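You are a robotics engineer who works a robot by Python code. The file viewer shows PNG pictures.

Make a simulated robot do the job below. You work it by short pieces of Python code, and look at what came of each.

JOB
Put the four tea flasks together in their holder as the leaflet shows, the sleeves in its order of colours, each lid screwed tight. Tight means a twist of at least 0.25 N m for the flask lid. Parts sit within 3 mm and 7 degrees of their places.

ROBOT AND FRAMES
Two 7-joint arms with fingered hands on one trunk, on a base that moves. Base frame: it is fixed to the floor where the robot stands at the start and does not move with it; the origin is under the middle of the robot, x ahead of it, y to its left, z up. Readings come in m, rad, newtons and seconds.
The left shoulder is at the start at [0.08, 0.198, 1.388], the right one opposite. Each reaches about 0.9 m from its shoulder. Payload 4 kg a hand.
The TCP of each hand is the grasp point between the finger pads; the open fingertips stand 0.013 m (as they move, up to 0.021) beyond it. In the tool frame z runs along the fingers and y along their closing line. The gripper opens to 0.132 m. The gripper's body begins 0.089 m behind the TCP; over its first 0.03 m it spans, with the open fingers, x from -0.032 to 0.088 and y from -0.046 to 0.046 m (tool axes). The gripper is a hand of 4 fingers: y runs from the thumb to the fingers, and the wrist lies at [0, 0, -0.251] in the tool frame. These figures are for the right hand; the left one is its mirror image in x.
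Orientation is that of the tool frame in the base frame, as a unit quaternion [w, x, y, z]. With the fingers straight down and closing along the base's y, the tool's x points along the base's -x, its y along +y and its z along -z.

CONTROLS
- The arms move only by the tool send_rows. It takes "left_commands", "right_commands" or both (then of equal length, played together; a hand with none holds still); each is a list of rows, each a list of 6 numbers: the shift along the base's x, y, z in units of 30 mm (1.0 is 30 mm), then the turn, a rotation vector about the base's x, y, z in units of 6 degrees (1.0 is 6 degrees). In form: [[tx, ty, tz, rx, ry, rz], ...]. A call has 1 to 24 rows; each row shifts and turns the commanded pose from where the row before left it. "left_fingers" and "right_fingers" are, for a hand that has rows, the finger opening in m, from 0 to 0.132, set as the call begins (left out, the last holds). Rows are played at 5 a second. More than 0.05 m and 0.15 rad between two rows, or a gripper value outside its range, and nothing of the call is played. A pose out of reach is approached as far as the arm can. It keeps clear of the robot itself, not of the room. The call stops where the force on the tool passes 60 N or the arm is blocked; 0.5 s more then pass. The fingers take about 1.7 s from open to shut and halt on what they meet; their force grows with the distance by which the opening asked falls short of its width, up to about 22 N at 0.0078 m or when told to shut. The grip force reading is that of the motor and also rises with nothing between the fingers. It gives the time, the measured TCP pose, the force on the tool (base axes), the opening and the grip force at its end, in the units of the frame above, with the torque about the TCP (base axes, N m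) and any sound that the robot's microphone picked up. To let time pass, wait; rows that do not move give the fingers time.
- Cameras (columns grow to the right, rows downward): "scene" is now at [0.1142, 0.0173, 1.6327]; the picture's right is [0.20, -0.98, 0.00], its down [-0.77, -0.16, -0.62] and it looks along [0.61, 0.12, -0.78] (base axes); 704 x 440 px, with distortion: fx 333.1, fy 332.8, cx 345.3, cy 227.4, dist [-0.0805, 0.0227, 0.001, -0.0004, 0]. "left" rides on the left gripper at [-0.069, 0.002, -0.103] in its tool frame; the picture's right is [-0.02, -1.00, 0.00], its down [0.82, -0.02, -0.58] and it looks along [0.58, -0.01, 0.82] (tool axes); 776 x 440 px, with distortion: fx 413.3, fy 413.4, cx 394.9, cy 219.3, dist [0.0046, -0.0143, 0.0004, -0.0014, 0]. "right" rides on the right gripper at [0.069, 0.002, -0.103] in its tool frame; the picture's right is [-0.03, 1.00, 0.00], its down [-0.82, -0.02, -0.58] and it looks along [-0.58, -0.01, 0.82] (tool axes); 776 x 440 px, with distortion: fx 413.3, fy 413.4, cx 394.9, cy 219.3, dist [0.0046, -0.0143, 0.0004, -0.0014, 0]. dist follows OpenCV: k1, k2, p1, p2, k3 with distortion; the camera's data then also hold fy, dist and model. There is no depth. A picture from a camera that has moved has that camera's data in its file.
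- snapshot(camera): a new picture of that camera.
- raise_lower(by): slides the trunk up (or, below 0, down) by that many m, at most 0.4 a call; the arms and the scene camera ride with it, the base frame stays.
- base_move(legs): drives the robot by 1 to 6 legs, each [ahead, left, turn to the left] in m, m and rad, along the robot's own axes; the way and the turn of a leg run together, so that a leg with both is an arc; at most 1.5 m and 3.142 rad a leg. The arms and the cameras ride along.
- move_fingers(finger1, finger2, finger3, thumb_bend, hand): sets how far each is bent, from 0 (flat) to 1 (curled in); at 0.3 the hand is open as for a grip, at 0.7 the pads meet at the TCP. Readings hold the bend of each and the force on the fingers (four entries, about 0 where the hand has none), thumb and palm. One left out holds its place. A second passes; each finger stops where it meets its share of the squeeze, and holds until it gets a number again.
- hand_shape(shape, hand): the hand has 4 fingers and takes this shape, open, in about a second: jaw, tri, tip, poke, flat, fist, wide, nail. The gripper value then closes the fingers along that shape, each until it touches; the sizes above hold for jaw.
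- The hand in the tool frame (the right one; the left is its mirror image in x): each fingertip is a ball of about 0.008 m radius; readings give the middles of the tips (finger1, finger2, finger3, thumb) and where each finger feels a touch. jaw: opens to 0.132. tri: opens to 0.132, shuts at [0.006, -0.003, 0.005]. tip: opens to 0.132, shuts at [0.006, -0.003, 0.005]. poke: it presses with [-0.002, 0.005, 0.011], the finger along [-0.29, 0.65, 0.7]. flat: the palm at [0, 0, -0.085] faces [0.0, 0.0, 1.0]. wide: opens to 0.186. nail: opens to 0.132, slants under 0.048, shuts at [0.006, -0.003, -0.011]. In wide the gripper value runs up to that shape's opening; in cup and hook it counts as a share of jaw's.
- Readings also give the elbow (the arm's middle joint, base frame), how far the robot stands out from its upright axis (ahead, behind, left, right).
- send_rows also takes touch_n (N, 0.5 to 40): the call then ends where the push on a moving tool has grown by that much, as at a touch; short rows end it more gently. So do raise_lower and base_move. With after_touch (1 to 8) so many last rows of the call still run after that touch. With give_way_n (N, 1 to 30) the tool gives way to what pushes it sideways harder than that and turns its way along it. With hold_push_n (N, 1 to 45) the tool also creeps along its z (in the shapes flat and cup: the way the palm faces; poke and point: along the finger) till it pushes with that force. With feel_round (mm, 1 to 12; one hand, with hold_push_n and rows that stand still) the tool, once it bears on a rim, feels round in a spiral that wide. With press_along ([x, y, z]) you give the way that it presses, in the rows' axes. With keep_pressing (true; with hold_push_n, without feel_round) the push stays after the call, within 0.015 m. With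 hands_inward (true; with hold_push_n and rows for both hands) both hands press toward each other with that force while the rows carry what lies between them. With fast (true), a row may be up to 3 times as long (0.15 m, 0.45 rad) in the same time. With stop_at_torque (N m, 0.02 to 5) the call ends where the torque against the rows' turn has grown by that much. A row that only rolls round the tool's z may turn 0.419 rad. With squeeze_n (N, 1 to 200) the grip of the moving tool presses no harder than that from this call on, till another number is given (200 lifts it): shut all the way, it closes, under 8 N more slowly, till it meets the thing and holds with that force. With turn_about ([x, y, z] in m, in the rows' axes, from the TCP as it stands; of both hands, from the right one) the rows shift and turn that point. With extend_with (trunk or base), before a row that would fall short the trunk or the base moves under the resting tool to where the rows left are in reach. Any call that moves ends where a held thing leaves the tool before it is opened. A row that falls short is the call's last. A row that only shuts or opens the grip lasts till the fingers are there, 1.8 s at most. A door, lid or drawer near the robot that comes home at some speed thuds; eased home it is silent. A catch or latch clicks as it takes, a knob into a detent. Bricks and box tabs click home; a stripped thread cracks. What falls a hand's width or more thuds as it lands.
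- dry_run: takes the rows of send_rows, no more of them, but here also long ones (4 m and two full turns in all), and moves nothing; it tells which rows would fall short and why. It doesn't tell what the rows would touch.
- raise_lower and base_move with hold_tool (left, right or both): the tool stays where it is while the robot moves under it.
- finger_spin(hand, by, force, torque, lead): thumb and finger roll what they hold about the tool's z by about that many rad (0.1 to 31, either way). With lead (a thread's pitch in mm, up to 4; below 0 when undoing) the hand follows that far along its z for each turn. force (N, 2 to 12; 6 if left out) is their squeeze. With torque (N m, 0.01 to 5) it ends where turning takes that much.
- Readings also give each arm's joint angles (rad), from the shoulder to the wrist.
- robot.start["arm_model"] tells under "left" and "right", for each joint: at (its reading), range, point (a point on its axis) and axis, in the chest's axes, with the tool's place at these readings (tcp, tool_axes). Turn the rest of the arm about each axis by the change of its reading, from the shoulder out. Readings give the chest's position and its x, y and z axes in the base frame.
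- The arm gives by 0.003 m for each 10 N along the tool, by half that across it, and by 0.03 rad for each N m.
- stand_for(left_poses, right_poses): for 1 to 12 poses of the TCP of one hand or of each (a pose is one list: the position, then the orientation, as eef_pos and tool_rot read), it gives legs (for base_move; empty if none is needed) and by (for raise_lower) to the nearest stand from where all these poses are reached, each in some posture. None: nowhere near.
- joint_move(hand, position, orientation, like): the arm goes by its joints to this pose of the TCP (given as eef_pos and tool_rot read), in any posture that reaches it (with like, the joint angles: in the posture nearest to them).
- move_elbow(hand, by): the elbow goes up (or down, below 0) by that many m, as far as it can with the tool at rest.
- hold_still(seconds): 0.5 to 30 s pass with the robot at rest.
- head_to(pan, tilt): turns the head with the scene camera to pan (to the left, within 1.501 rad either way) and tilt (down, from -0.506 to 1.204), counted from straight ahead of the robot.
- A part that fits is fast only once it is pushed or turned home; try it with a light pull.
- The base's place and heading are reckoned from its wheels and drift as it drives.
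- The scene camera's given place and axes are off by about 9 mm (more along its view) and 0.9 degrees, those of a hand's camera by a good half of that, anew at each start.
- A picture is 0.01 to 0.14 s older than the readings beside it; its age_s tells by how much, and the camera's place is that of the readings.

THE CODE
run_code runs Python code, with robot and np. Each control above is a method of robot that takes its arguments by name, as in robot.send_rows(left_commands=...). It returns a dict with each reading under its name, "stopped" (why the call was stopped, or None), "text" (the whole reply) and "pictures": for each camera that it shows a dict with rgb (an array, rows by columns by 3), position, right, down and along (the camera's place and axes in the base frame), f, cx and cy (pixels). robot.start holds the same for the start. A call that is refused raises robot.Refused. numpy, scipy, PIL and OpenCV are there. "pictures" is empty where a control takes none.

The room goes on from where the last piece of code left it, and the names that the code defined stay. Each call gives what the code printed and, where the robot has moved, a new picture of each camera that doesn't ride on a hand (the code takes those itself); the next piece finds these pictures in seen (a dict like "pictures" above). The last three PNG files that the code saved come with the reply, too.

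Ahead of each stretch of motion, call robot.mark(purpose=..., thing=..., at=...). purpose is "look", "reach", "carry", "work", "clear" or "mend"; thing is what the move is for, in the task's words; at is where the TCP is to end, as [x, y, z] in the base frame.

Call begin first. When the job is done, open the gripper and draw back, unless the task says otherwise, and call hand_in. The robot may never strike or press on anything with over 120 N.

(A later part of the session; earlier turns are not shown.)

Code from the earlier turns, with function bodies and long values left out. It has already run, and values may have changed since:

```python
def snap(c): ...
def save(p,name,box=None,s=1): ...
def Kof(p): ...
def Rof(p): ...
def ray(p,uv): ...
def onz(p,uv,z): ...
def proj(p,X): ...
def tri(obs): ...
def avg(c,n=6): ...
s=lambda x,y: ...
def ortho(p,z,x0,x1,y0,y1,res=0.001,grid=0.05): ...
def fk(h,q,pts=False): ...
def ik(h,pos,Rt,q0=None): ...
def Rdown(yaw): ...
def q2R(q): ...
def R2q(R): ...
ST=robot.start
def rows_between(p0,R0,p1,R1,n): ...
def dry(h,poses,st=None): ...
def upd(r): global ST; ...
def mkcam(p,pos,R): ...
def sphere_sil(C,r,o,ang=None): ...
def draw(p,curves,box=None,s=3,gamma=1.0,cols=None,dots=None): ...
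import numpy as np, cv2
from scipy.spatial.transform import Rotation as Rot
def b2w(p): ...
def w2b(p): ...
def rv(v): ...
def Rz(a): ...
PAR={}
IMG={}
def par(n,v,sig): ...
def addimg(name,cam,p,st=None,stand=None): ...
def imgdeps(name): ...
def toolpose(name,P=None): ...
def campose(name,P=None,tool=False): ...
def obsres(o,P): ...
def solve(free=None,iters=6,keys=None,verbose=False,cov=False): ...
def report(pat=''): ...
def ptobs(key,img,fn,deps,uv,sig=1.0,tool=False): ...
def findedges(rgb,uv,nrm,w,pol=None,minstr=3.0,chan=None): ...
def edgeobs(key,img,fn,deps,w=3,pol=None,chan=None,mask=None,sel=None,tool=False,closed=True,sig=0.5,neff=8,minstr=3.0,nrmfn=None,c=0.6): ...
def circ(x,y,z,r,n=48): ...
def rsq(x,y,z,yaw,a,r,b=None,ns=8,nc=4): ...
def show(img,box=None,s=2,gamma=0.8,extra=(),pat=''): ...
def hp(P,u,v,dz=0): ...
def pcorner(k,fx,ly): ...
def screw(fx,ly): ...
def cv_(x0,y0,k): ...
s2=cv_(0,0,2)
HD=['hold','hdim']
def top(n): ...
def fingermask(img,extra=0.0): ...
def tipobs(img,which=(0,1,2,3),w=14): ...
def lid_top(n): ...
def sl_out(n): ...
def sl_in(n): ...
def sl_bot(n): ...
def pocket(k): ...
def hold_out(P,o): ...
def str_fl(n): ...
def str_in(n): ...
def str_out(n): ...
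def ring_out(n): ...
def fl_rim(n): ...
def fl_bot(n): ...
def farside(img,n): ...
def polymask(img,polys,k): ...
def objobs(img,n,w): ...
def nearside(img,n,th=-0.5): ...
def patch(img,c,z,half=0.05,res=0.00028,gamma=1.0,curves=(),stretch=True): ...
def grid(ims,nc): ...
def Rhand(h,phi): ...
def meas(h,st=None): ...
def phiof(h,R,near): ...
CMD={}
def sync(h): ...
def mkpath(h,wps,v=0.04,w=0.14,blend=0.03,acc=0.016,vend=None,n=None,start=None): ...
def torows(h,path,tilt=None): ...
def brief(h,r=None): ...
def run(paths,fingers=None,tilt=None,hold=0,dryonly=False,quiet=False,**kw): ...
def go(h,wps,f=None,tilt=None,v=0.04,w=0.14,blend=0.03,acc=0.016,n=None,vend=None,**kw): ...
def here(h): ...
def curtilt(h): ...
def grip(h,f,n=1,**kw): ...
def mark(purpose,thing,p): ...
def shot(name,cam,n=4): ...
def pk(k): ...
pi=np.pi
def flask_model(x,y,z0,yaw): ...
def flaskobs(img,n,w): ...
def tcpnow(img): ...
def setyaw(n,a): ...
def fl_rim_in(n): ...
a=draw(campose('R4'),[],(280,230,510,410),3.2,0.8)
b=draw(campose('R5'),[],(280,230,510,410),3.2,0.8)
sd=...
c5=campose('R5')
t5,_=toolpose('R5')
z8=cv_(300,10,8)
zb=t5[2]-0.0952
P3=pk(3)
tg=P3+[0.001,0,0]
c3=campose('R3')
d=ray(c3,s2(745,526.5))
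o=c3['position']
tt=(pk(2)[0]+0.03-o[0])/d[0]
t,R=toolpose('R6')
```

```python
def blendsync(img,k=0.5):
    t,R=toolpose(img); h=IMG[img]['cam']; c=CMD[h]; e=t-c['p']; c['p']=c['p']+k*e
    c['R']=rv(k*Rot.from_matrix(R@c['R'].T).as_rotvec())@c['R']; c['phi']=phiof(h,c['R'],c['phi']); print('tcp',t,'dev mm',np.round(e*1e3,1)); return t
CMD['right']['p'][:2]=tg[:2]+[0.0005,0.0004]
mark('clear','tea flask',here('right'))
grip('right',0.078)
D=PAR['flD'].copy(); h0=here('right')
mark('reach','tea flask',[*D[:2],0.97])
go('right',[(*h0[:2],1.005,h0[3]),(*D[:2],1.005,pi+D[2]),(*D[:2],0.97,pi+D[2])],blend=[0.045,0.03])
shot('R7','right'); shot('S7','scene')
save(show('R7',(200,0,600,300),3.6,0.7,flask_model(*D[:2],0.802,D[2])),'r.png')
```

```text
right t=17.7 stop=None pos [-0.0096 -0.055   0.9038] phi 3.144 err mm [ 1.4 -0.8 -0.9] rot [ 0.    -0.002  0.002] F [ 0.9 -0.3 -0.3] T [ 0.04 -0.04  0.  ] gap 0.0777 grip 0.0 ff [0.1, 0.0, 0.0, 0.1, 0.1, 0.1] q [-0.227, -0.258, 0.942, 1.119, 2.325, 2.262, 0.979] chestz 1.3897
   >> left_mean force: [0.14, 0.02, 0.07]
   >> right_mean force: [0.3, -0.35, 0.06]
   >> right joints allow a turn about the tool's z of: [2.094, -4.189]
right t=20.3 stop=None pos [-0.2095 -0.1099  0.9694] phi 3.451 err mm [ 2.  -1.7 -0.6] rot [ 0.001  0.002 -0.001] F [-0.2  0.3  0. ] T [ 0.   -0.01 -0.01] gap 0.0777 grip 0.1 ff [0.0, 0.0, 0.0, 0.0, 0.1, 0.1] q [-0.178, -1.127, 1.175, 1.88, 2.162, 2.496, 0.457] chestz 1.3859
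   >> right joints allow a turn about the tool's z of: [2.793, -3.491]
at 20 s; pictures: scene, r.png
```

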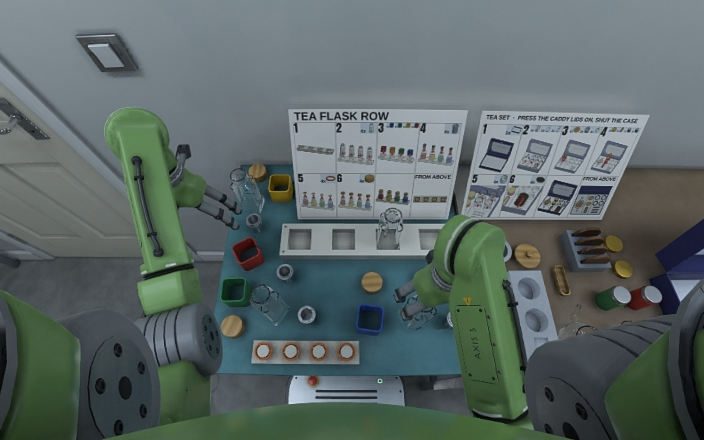

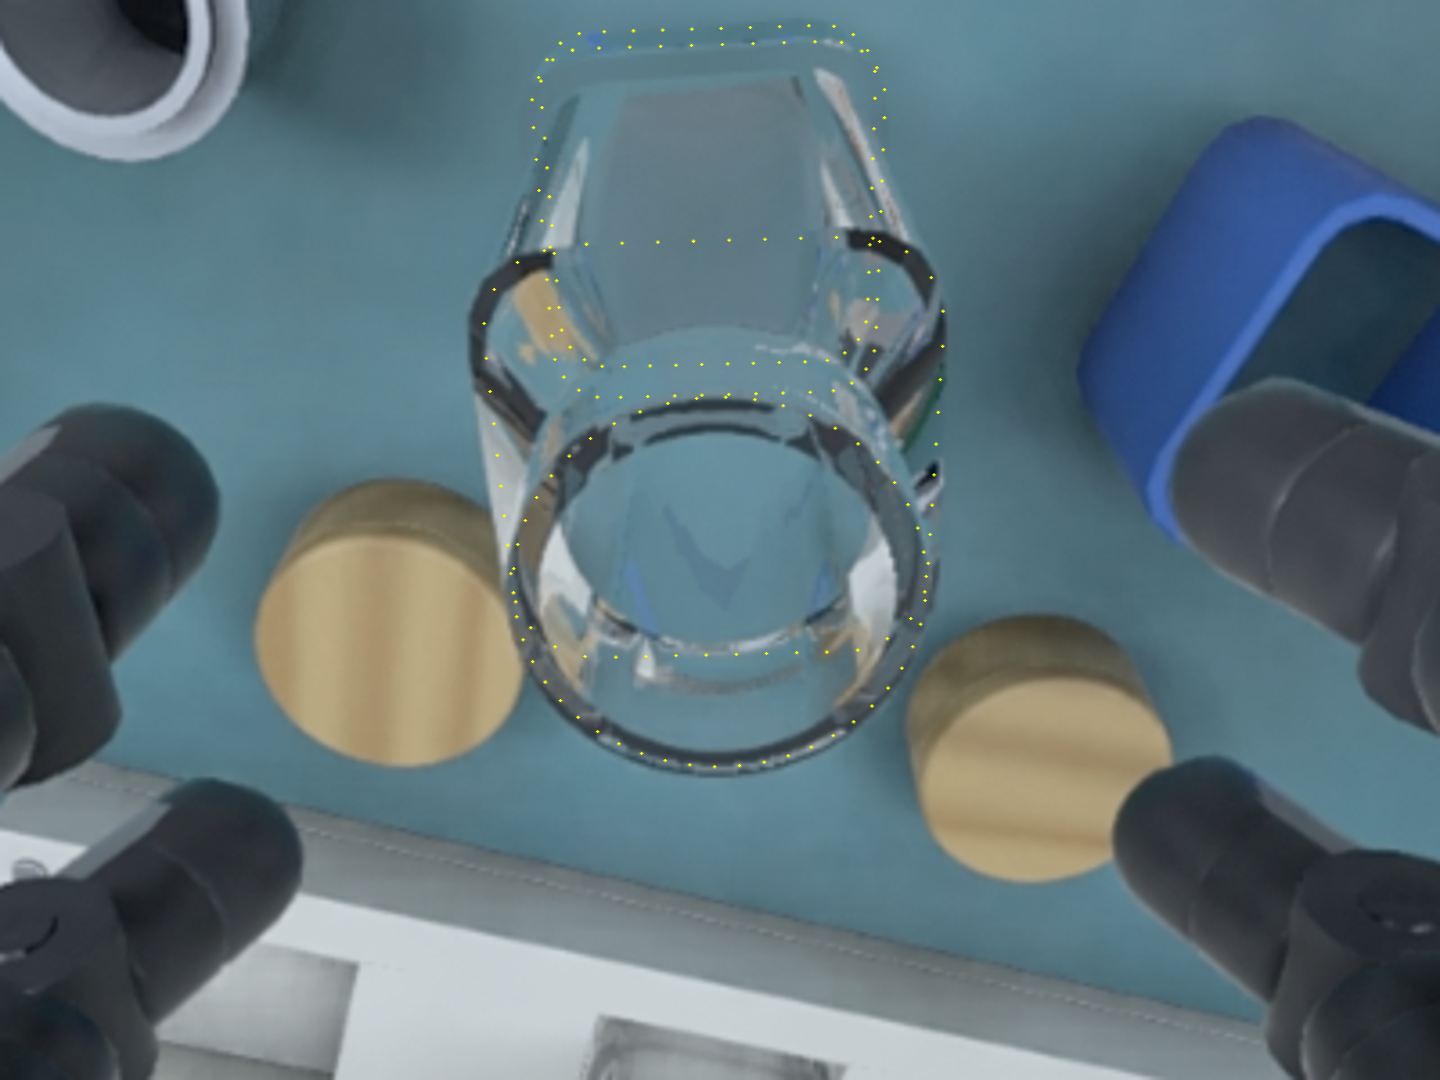

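```python
for w in (3,2):
    for n in 'lid3 lid4 str4 slB'.split(): objobs('R7',n,w)
    edgeobs('flDrim','R7',fl_rim('flD'),['flD','fldim'],w,pol=1,sig=0.7)
    sd=solve(iters=2)
report('R7'); setyaw('flD',0.345); D=PAR['flD'].copy(); print(D,PAR['fldim'])
blendsync('R7',0.8)
mark('reach','tea flask',[*D[:2],0.897])
go('right',[(*D[:2],0.955,pi+D[2]),(*D[:2],0.897,pi+D[2])],v=0.025)
grip('right',0.0)
shot('R8','right'); blendsync('R8',0.5)
P4=pk(4); h0=here('right'); tg=P4+[0.0008,0,0]; ph=pi+PAR['hold'][3]
mark('carry','tea flask',[*tg[:2],0.932])
go('right',[(*h0[:2],0.965,h0[3]),(*tg[:2],0.965,ph),(*tg[:2],0.932,ph)],v=0.035,blend=[0.04,0.025])
shot('R9','right')
def holderobs(img,ks,near=None):
    for w in (3,2):
        for k in ks: objobs(img,'p%d'%k,w)
        if near: edgeobs('p%d'%near,img,pocket(near),HD,w,pol=1,sel=lambda X,uv,n:X[:,0]<-0.042,sig=0.7)
        edgeobs('hout',img,hold_out,['hold','hout'],w,pol=-1,sig=0.6,sel=lambda X,uv,n:(X[:,0]<-0.05)|(np.abs(X[:,1])>0.215))
        solve(free=['n_'+img],iters=2)
holderobs('R9',[],4); report('R9'); print(toolpose('R9')[0],P4)
save(show('R9',(250,0,550,130),5,0.8),'r.png'); save(show('R9',None,2,0.8),'l.png')
```

```text
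R7:lid3 n=36 med=-0.09 rms=0.37 | R7:lid4 n=48 med=-0.08 rms=0.41 | R7:str4f n=23 med=0.09 rms=0.12 | R7:str4i n=23 med=-0.12 rms=0.15 | R7:slBo n=9 med=0.02 rms=0.31 | R7:slBi n=22 med=-0.20 rms=0.33 | R7:flDrim n=47 med=0.13 rms=1.15 | 
[-0.2113 -0.1082  0.345 ] [0.9483 0.0206 0.017 ]
tcp [-0.2105 -0.1094  0.9698] dev mm [ 1.  -1.2 -0.2]
right t=21.7 stop=None pos [-0.2114 -0.1081  0.8966] phi 3.485 err mm [-0.1  0.1 -0.4] rot [ 0.     0.    -0.002] F [-0.5  0.6 -0.7] T [-0.01 -0.01  0.03] gap 0.0777 grip 0.0 ff [0.0, 0.0, 0.1, 0.1, 0.0, 0.0] q [-0.192, -0.962, 0.878, 1.864, 2.349, 2.225, 0.628] chestz 1.3859
   >> right joints allow a turn about the tool's z of: [2.443, -3.665]
right t=24.0 stop=None pos [-0.2126 -0.1068  0.8968] phi 3.485 err mm [-1.3  1.4 -0.2] rot [ 0.     0.    -0.002] F [ 0.1 -0.5  0.7] T [-0.01  0.02  0.01] gap 0.0454 grip 21.6 ff [19.8, 19.3, 18.1, 0.0, 20.9, 0.1] q [-0.199, -0.962, 0.876, 1.864, 2.349, 2.225, 0.634] chestz 1.3859
   >> left_mean force: [-0.09, -0.21, 0.13]
   >> right_mean force: [0.04, 0.07, -0.05]
   >> right_touch: [[0.0175, 0.0258, 0.005], [-0.0171, 0.0261, 0.0046], [-0.0174, -0.0262, 0.0047], [0.0182, -0.0265, 0.0057]]
   >> right joints allow a turn about the tool's z of: [2.443, -3.665]
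tcp [-0.2121 -0.1067  0.8972] dev mm [-0.8  1.5  0.2]
right t=26.8 stop=None pos [-0.0105 -0.1691  0.932 ] phi 3.136 err mm [1.1 0.5 0. ] rot [-0.002 -0.002 -0.005] F [-0.2  0.1 -2.6] T [-0.03 -0.01  0.05] gap 0.0454 grip 22.0 ff [19.7, 19.3, 18.1, 0.0, 20.8, 0.0] q [0.063, -0.291, 0.986, 1.211, 2.199, 2.443, 0.571] chestz 1.3849
   >> right_touch: [[0.018, 0.0254, 0.0046], [-0.0168, 0.0257, 0.0051], [-0.0165, -0.0261, 0.005], [0.0171, -0.0264, 0.0059]]
   >> right joints allow a turn about the tool's z of: [2.793, -3.84]
R9:p4 n=8 med=-0.04 rms=0.16 | R9:hout n=8 med=0.07 rms=0.09 | 
[-0.0105 -0.1688  0.932 ] [-0.0124 -0.1695  0.8298]
at 27 s; pictures: scene, r.png, l.png
```

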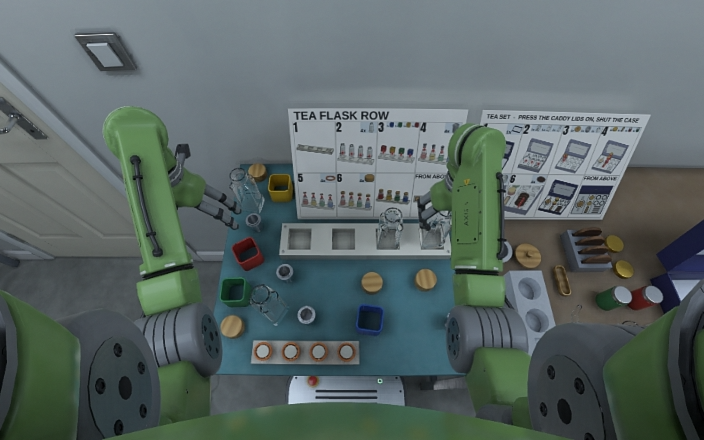

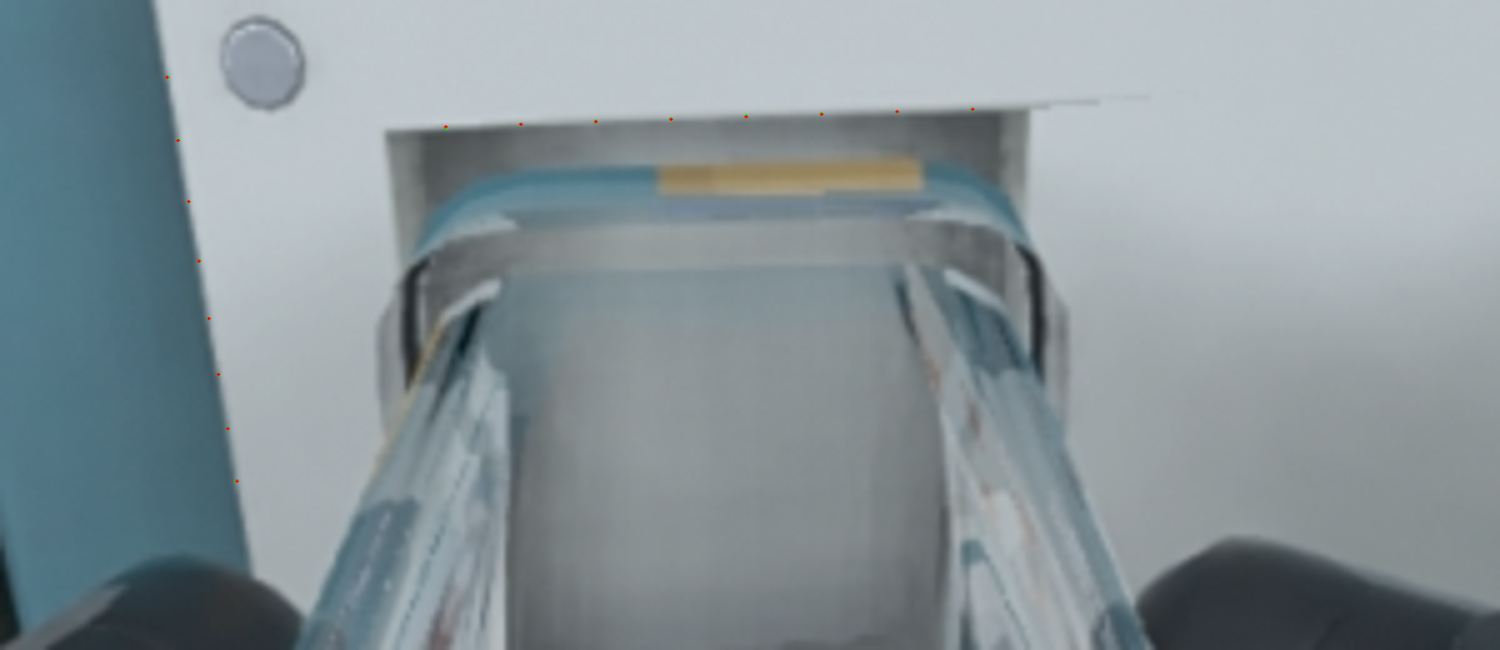

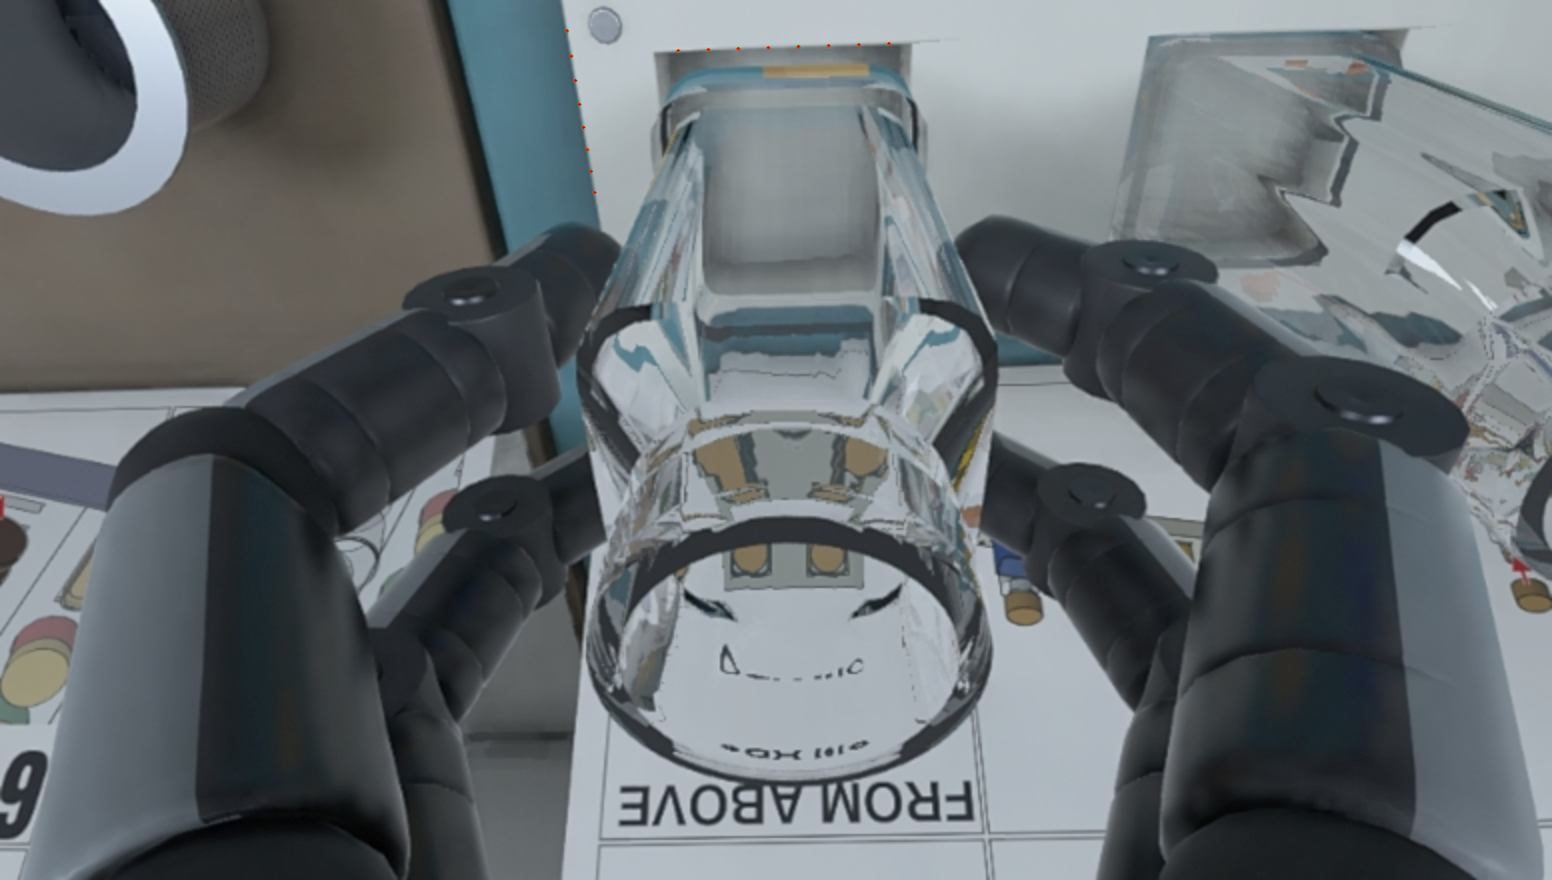

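```python
def footcentre(img,near1,near2,lft,rgt,f,grasp=0.0952):
    c=campose(img); t,_=toolpose(img); zb=t[2]-grasp
    a,b=onz(c,f(*near1),zb),onz(c,f(*near2),zb); l,r_=onz(c,f(*lft),zb+0.022),onz(c,f(*rgt),zb+0.022)
    yaw=np.arctan((a[0]-b[0])/(b[1]-a[1])); ce=np.array([(a[0]+b[0])/2+0.0291,(l[1]+r_[1])/2])
    print('foot centre',ce,'rel tcp',ce-t[:2],'yaw',yaw,'half',abs(l[1]-r_[1])/2); return ce,yaw
ce,yw=footcentre('R9',(540,170),(900,160),(377,350),(1070,340),cv_(250,0,5))
d=P4[:2]-ce; print(d)
h0=here('right'); tg=h0[:2]+d; ph=h0[3]+PAR['hold'][3]-yw*0.7
mark('carry','tea flask',[*tg,0.904])
r=go('right',[(*tg,0.931,ph),(*tg,0.897,ph)],v=0.005,blend=0.0005,touch_n=5)
```

```text
foot centre [-0.0106 -0.1685] rel tcp [-0.0001  0.0003] yaw -0.005387639754785171 half 0.029533985515959787
[-0.0018 -0.0011]
right t=28.9 stop=stopped in row 8 (right hand): the force on the tool changed by as much as was asked; the commanded pose now lies on the row's line, as far along as the tool got pos [-0.0131 -0.169   0.9049] phi 3.142 err mm [0.4 1.7 7.9] rot [-0.002 -0.    -0.002] F [ 0.1 -0.7 -0.8] T [ 0.01 -0.07  0.02] gap 0.0455 grip 22.0 ff [21.1, 20.0, 19.2, 0.0, 21.7, 0.2] q [0.066, -0.276, 0.895, 1.234, 2.269, 2.346, 0.63] chestz 1.3848
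   >> right_touch: [[0.0172, 0.0256, 0.0053], [-0.0175, 0.0256, 0.0048], [-0.0172, -0.0268, 0.0048], [0.0176, -0.0254, 0.0046]]
   >> right joints allow a turn about the tool's z of: [2.618, -3.84]
   >> stopped in row 8 (right hand): the force on the tool changed by as much as was asked; the commanded pose now lies on the row's line, as far along as the tool got
at 29 s; pictures: scene
```

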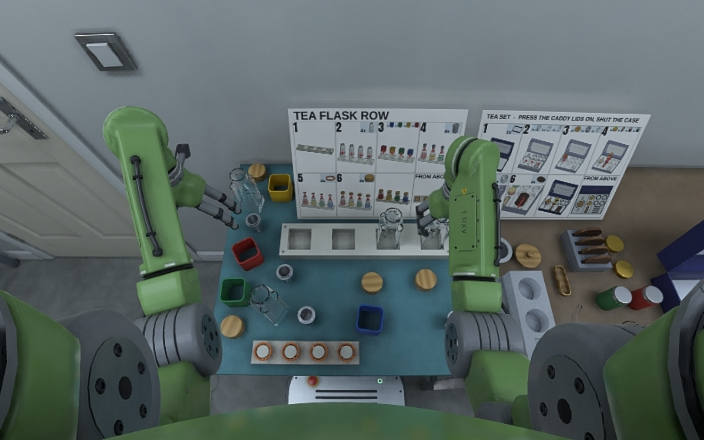

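```python
mark('clear','tea flask',here('right'))
grip('right',0.078)
sync('left'); B=PAR['flB'].copy(); h0=here('right'); l0=here('left'); print(l0)
pl=mkpath('left',[(B[0]+0.012,B[1]+0.012,1.005,B[2]-pi+0.12),(*B[:2],0.972,B[2]-pi)],blend=0.02)
pr=mkpath('right',[(*h0[:2],1.0,h0[3]),(-0.19,-0.13,1.0,pi-0.1)],blend=0.045,v=0.03)
run({'left':pl,'right':pr},dryonly=True)
mark('reach','tea flask',[*B[:2],0.972])
run({'left':pl,'right':pr},{'left':0.078})
shot('L10','left'); shot('S10','scene'); shot('R10','right')
save(show('L10',(200,0,600,300),3.6,0.7,flask_model(*B[:2],0.802,B[2])),'l.png'); save(show('R10',None,2,0.8),'r.png')
```

```text
right t=30.3 stop=None pos [-0.0145 -0.1694  0.903 ] phi 3.142 err mm [-1.4 -0.4 -1.9] rot [0. 0. 0.] F [ 0.3 -0.8  0.1] T [0.01 0.02 0.01] gap 0.0771 grip 0.0 ff [0.1, 0.1, 0.1, 0.0, 0.0, 0.0] q [0.066, -0.278, 0.894, 1.236, 2.271, 2.344, 0.632] chestz 1.3848
   >> left_mean force: [0.37, -0.07, -0.22]
   >> right_mean force: [0.91, -0.18, 0.51]
   >> right joints allow a turn about the tool's z of: [2.618, -3.84]
[-0.0456  0.3612  1.0122 -0.0011]
19 rows: ["left hand would fall short: row 6, 7, 8, 9, 10, 11, 12, 13, 14, 15, 16 (row 6: the arm would meet the robot's body; short by 0.006 m and 0.07 rad; another posture of the arm reaches the last pose; with extend_with the robot looks for a place from which the rows are in reach)"]
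left t=32.7 stop=None pos [-0.0899  0.3264  1.0106] phi -0.617 err mm [105.1  94.7  38.6] rot [-0.003  0.001  1.575] F [ 0.5 -0.  -0.2] T [-0.01  0.01  0.02] gap 0.0776 grip 0.0 ff [0.0, 0.1, 0.1, 0.1, 0.0, 0.1] q [0.239, -0.7, 1.408, 1.335, 1.227, -2.787, 1.943] chestz 1.3882
   >> left hand out of reach, approached as far as the arm can: row 6 (row 6: the arm would meet the robot's body; short by 0.006 m and 0.07 rad)
   >> left joints allow a turn about the tool's z of: [4.887, 0.0]
   >> right joints allow a turn about the tool's z of: [2.618, -3.491]
right t=32.7 stop=None pos [-0.0884 -0.1535  0.9995] phi 3.100 err mm [101.6 -23.5  -0.5] rot [-0.004 -0.002  0.059] F [-0.1  0.7  0.1] T [-0.02  0.01 -0.01] gap 0.077 grip 0.0 ff [0.0, 0.0, 0.1, 0.0, 0.1, 0.0] q [0.028, -0.764, 1.44, 1.319, 2.035, 2.646, 0.478] chestz 1.3882
   >> left hand out of reach, approached as far as the arm can: row 6 (row 6: the arm would meet the robot's body; short by 0.006 m and 0.07 rad)
   >> left joints allow a turn about the tool's z of: [4.887, 0.0]
   >> right joints allow a turn about the tool's z of: [2.618, -3.491]
at 33 s; pictures: scene, l.png, r.png
```

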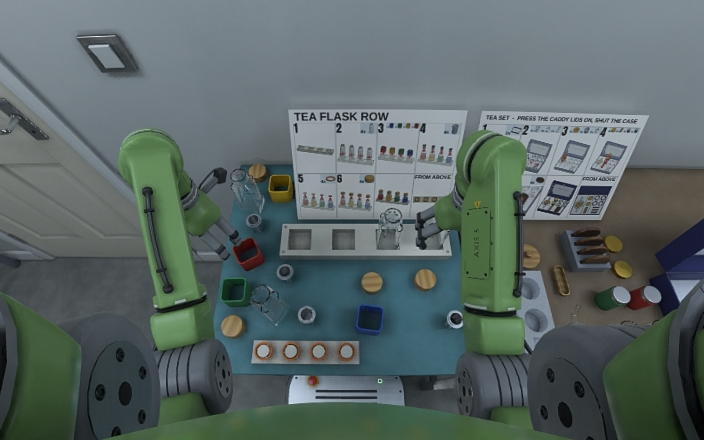

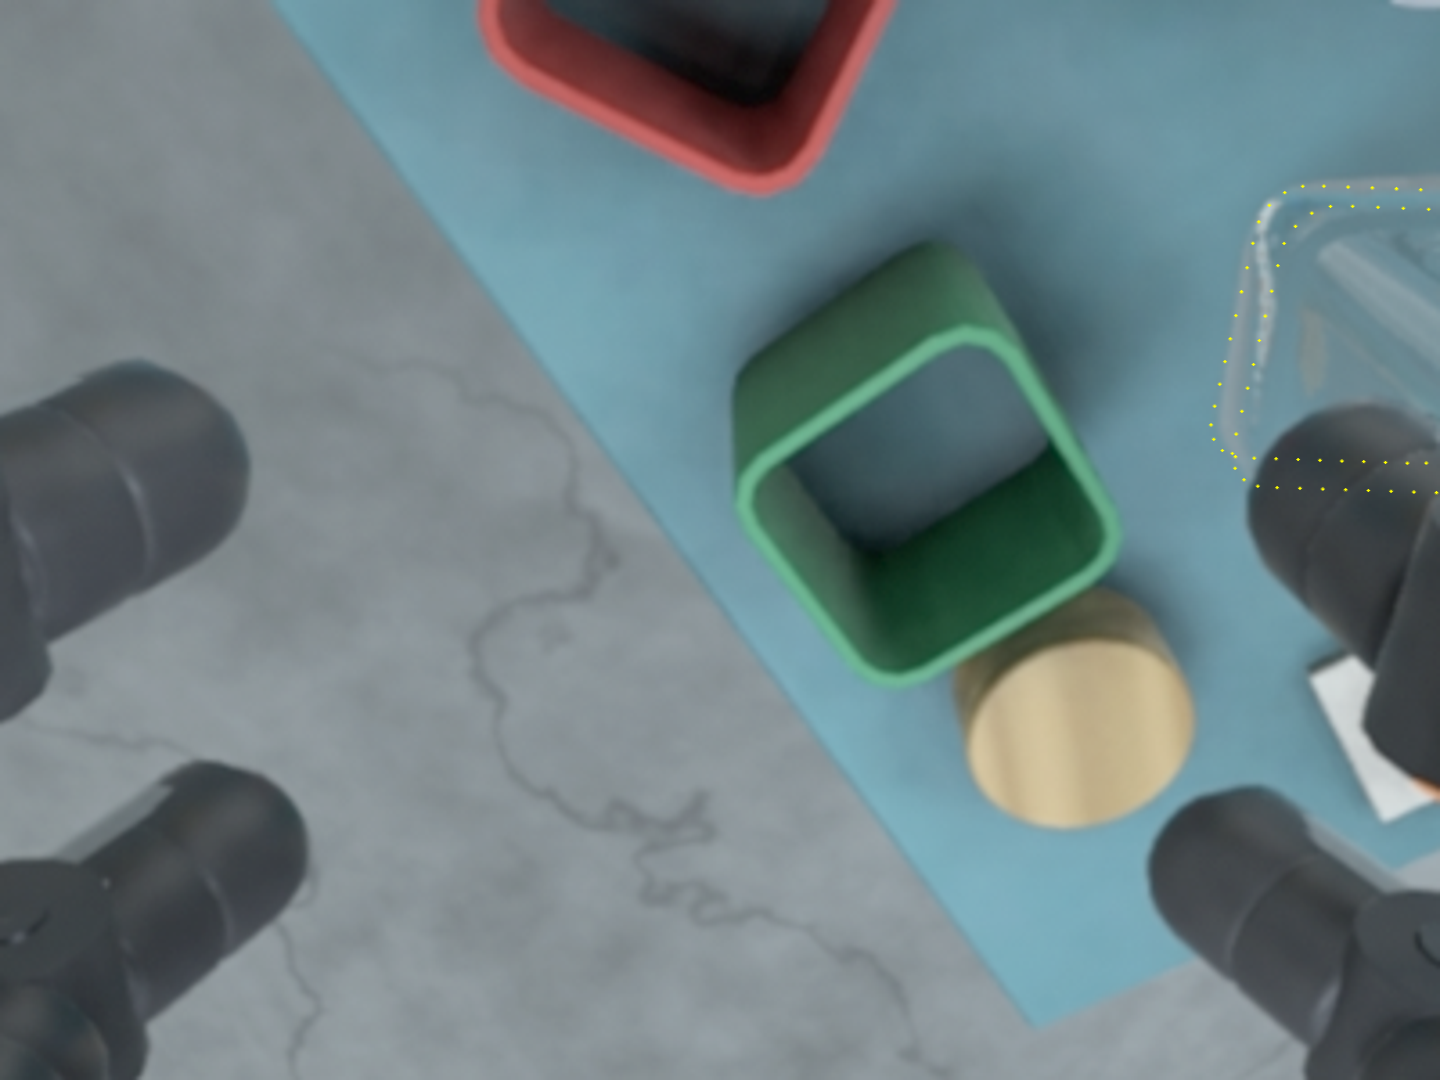

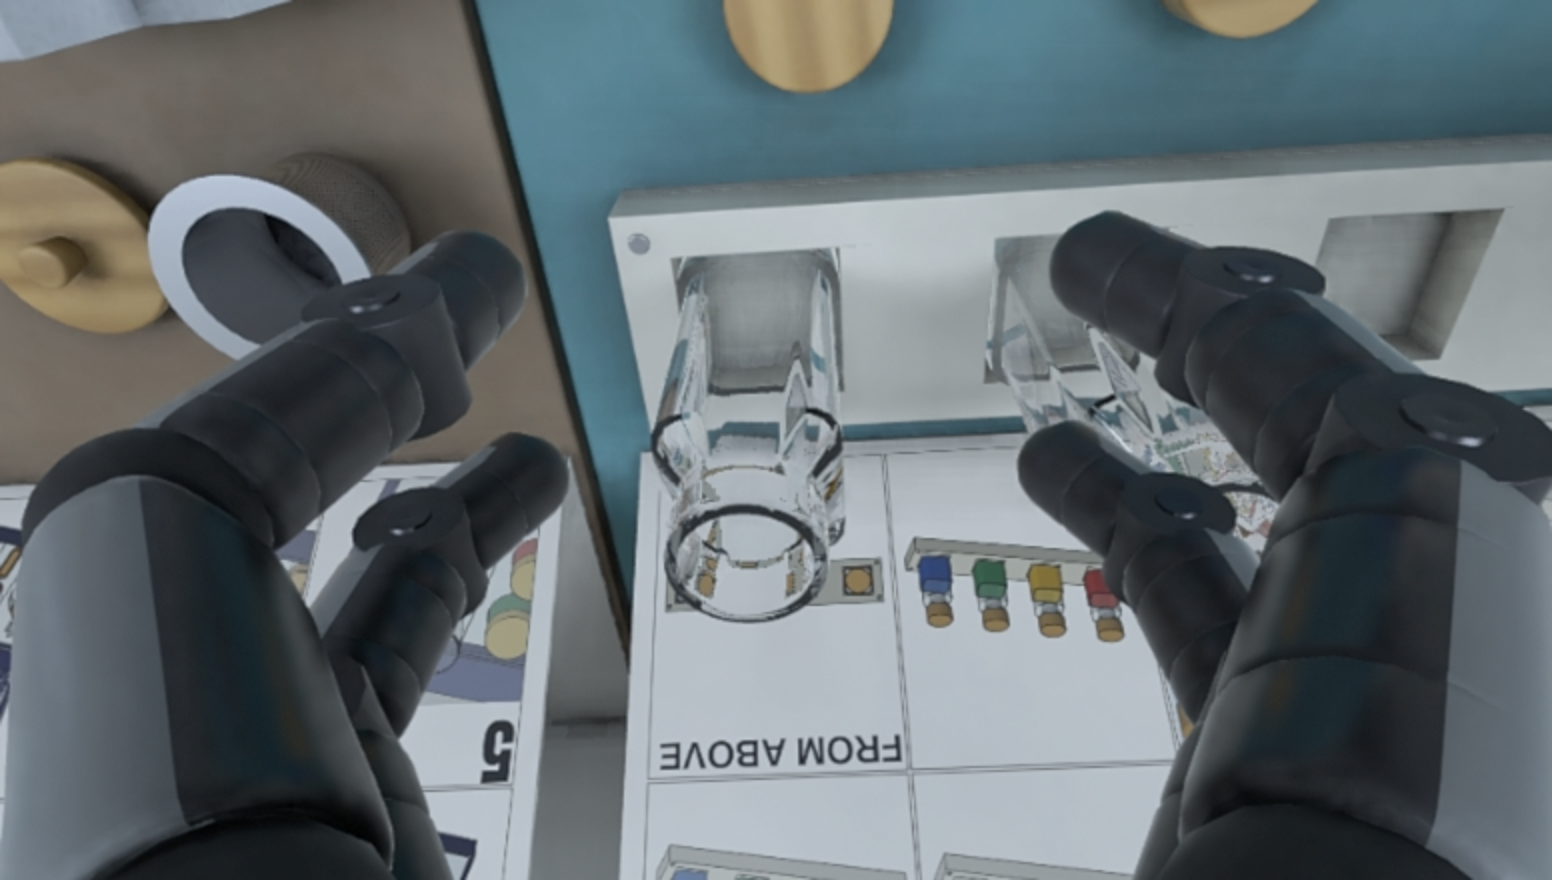

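```python
CMD['left']['phi']=-0.6; sync('left'); sync('right')
def dr(h,wps,**k):
    p=mkpath(h,wps,**k); rows,_=torows(h,p); N=len(rows); kk=-(-N//24)
    t=robot.dry_run(**{h+'_commands':[list(np.sum(rows[i:i+kk],0)) for i in range(0,N,kk)]})['text']
    return '%d rows: '%N+' / '.join(l for l in t.split('\n') if 'fingertips' not in l)
l0=here('left'); print(l0, ST['left_elbow'], ST['left_joint angles'])
A=PAR['flA']
print('direct B',dr('left',[(*B[:2],0.975,B[2]-pi)]))
print('B no turn',dr('left',[(*B[:2],0.975,B[2]-pi/2),(*B[:2],0.897,B[2]-pi/2)]))
print('turn only',dr('left',[(*l0[:3],-2.19)]))
print('turn only 2',dr('left',[(*l0[:3],-3.5)]))
print('lower first',dr('left',[(-0.11,0.31,0.975,-0.9),(*B[:2],0.975,B[2]-pi)]))
print('A',dr('left',[(*A[:2],0.99,A[2]-pi/2),(*A[:2],0.897,A[2]-pi/2),(*A[:2],0.975,A[2]-pi/2),(*pk(1)[:2],0.975,-pi),(*pk(1)[:2],0.9,-pi),(*pk(1)[:2],0.99,-pi),(*B[:2],0.99,B[2]-pi),(*B[:2],0.897,B[2]-pi)]))
```

```text
[-0.0899  0.3264  1.0106 -0.6167] [0.5169, 0.3676, 1.1576] [0.239, -0.7, 1.408, 1.335, 1.227, -2.787, 1.943]
direct B 14 rows: left hand would fall short: row 2, 3, 4, 5, 6, 7, 8, 9, 10, 11, 12, 13 (row 2: the arm would meet the robot's body; short by 0.009 m and 0.105 rad; another posture of the arm reaches the last pose; with extend_with the robot looks for a place from which the rows are in reach)
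B no turn 9 rows: left hand would fall short: row 1, 2, 3, 4, 5 (row 1: the arm would meet the robot's body; short by 0.012 m and 0.0 rad; another posture of the arm reaches the last pose; with extend_with the robot looks for a place from which the rows are in reach)
turn only 14 rows: every row is in reach
turn only 2 24 rows: every row is in reach
lower first 14 rows: left hand would fall short: row 5, 6, 7, 8, 9, 10, 11, 12, 13 (row 5: the arm would meet the robot's body; short by 0.012 m and 0.122 rad; another posture of the arm reaches the last pose; with extend_with the robot looks for a place from which the rows are in reach)
A 35 rows: every row is in reach
at 33 s; pictures: scene
```

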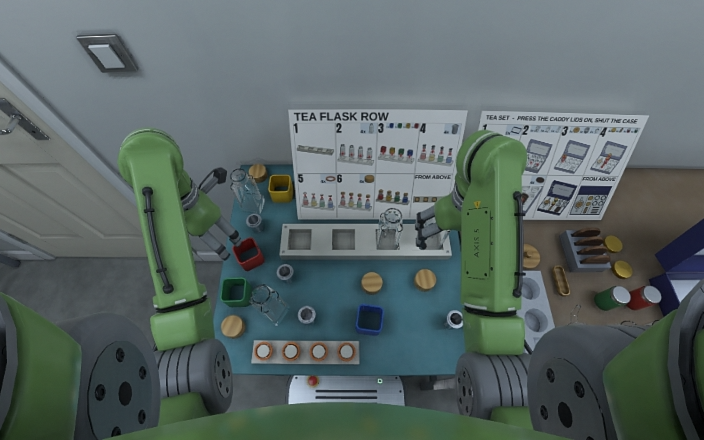

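```python
wB=[(-0.095,0.255,1.0,-1.25),(B[0]+0.01,B[1],0.995,B[2]-pi+0.1),(*B[:2],0.972,B[2]-pi)]
print('B',dr('left',wB,blend=[0.05,0.015]))
print('B on',dr('left',wB+[(*B[:2],0.897,B[2]-pi),(*B[:2],0.975,B[2]-pi),(*pk(2)[:2],0.975,-pi)]))
via=[(-0.05,0.26,1.0,-1.5),(-0.013,0.06,1.0,-pi)]
G=PAR['slG'];L=PAR['lid2']
print('green',dr('left',via+[(-0.13,0.2,1.0,-pi),(*G[:2],0.9,-pi),(*G[:2],0.845,-pi)]))
print('lid2',dr('left',via+[(-0.15,0.2,0.99,-pi),(*L[:2],0.86,-pi),(*L[:2],0.815,-pi)]))
print('ring1',dr('left',via+[(-0.15,0.2,0.99,-pi),(*PAR['ring1'],0.86,-pi),(*PAR['ring1'],0.82,-pi)]))
print('ring4',dr('left',via+[(-0.15,0.06,0.99,-pi),(*PAR['ring4'],0.86,-pi),(*PAR['ring4'],0.82,-pi)]))
```

```text
B 14 rows: left hand would fall short: row 3, 4, 5, 6, 7, 8, 9, 10, 11, 12 (row 3: the arm would meet the robot's body; short by 0.015 m and 0.14 rad; another posture of the arm reaches the last pose; with extend_with the robot looks for a place from which the rows are in reach)
B on 24 rows: left hand would fall short: row 3, 4, 5, 6, 7, 8, 9, 10, 11, 12 (row 3: the arm would meet the robot's body; short by 0.014 m and 0.122 rad; another posture of the arm reaches the last pose; with extend_with the robot looks for a place from which the rows are in reach)
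green 30 rows: every row is in reach
lid2 31 rows: left hand would fall short: row 14, 15, 16 (row 14: the arm would meet the robot's body; short by 0.045 m and 0.0 rad; no clear posture reaches the last pose from here; it does with the base 0.071 m ahead and 0.071 to the left; it does with the tool turned by [0.262, -0.035, 0.0] rad about the base axes; with extend_with the robot looks for a place from which the rows are in reach)
ring1 31 rows: every row is in reach
ring4 30 rows: every row is in reach
at 33 s; pictures: scene
```

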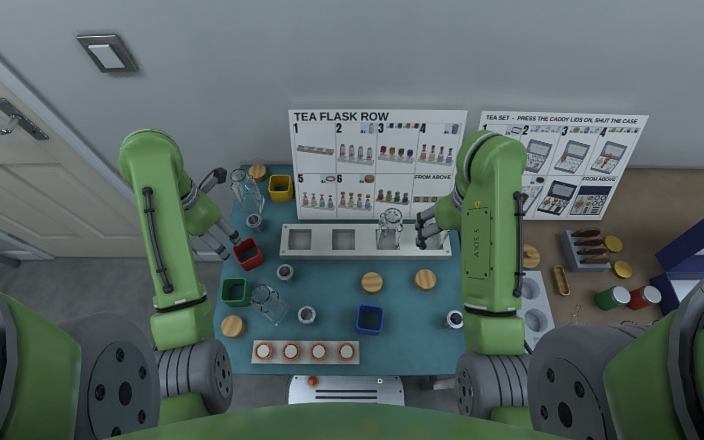

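```python
def safe(paths,tilt=None):
    R_={h:torows(h,p,(tilt or {}).get(h))[0] for h,p in paths.items()}; N=max(len(x) for x in R_.values()); k=-(-N//24)
    a={h+'_commands':[list(np.sum((x+[[0.]*6]*N)[:N][i:i+k],0)) for i in range(0,N,k)] for h,x in R_.items()}
    t=robot.dry_run(**a)['text']
    if 'every row is in reach' not in t: raise RuntimeError(' / '.join(l for l in t.split('\n') if 'fingertips' not in l))
def go(h,wps,f=None,tilt=None,v=0.04,w=0.14,blend=0.03,acc=0.016,n=None,vend=None,**kw):
    p={h:mkpath(h,wps,v,w,blend,acc,vend,n)}; safe(p,{h:tilt})
    return run(p,{h:f} if f is not None else None,{h:tilt},**kw)
A=PAR['flA'].copy(); phA=A[2]-pi/2
mark('reach','tea flask',[*A[:2],0.975])
go('left',[(A[0]-0.005,A[1],1.01,phA+0.05),(*A[:2],0.975,phA)],blend=0.025)
shot('L11','left'); shot('S11','scene')
save(show('L11',(200,0,600,300),3.6,0.7,flask_model(*A[:2],0.802,A[2])),'l.png'); save(show('L11',None,2,0.8),'r.png')
```

```text
left t=35.5 stop=None pos [0.1098 0.3217 0.975 ] phi -1.792 err mm [ 1.1 -1.2  0. ] rot [ 0.004  0.007 -0.002] F [-0.4  0.6  0.8] T [-0.04 -0.03  0.  ] gap 0.0777 grip 0.2 ff [0.1, 0.0, 0.0, 0.0, 0.1, 0.0] q [0.136, 0.379, 0.49, 1.068, 0.993, -2.52, 0.639] chestz 1.3883
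   >> left joints allow a turn about the tool's z of: [3.665, -2.618]
at 36 s; pictures: scene, l.png, r.png
```

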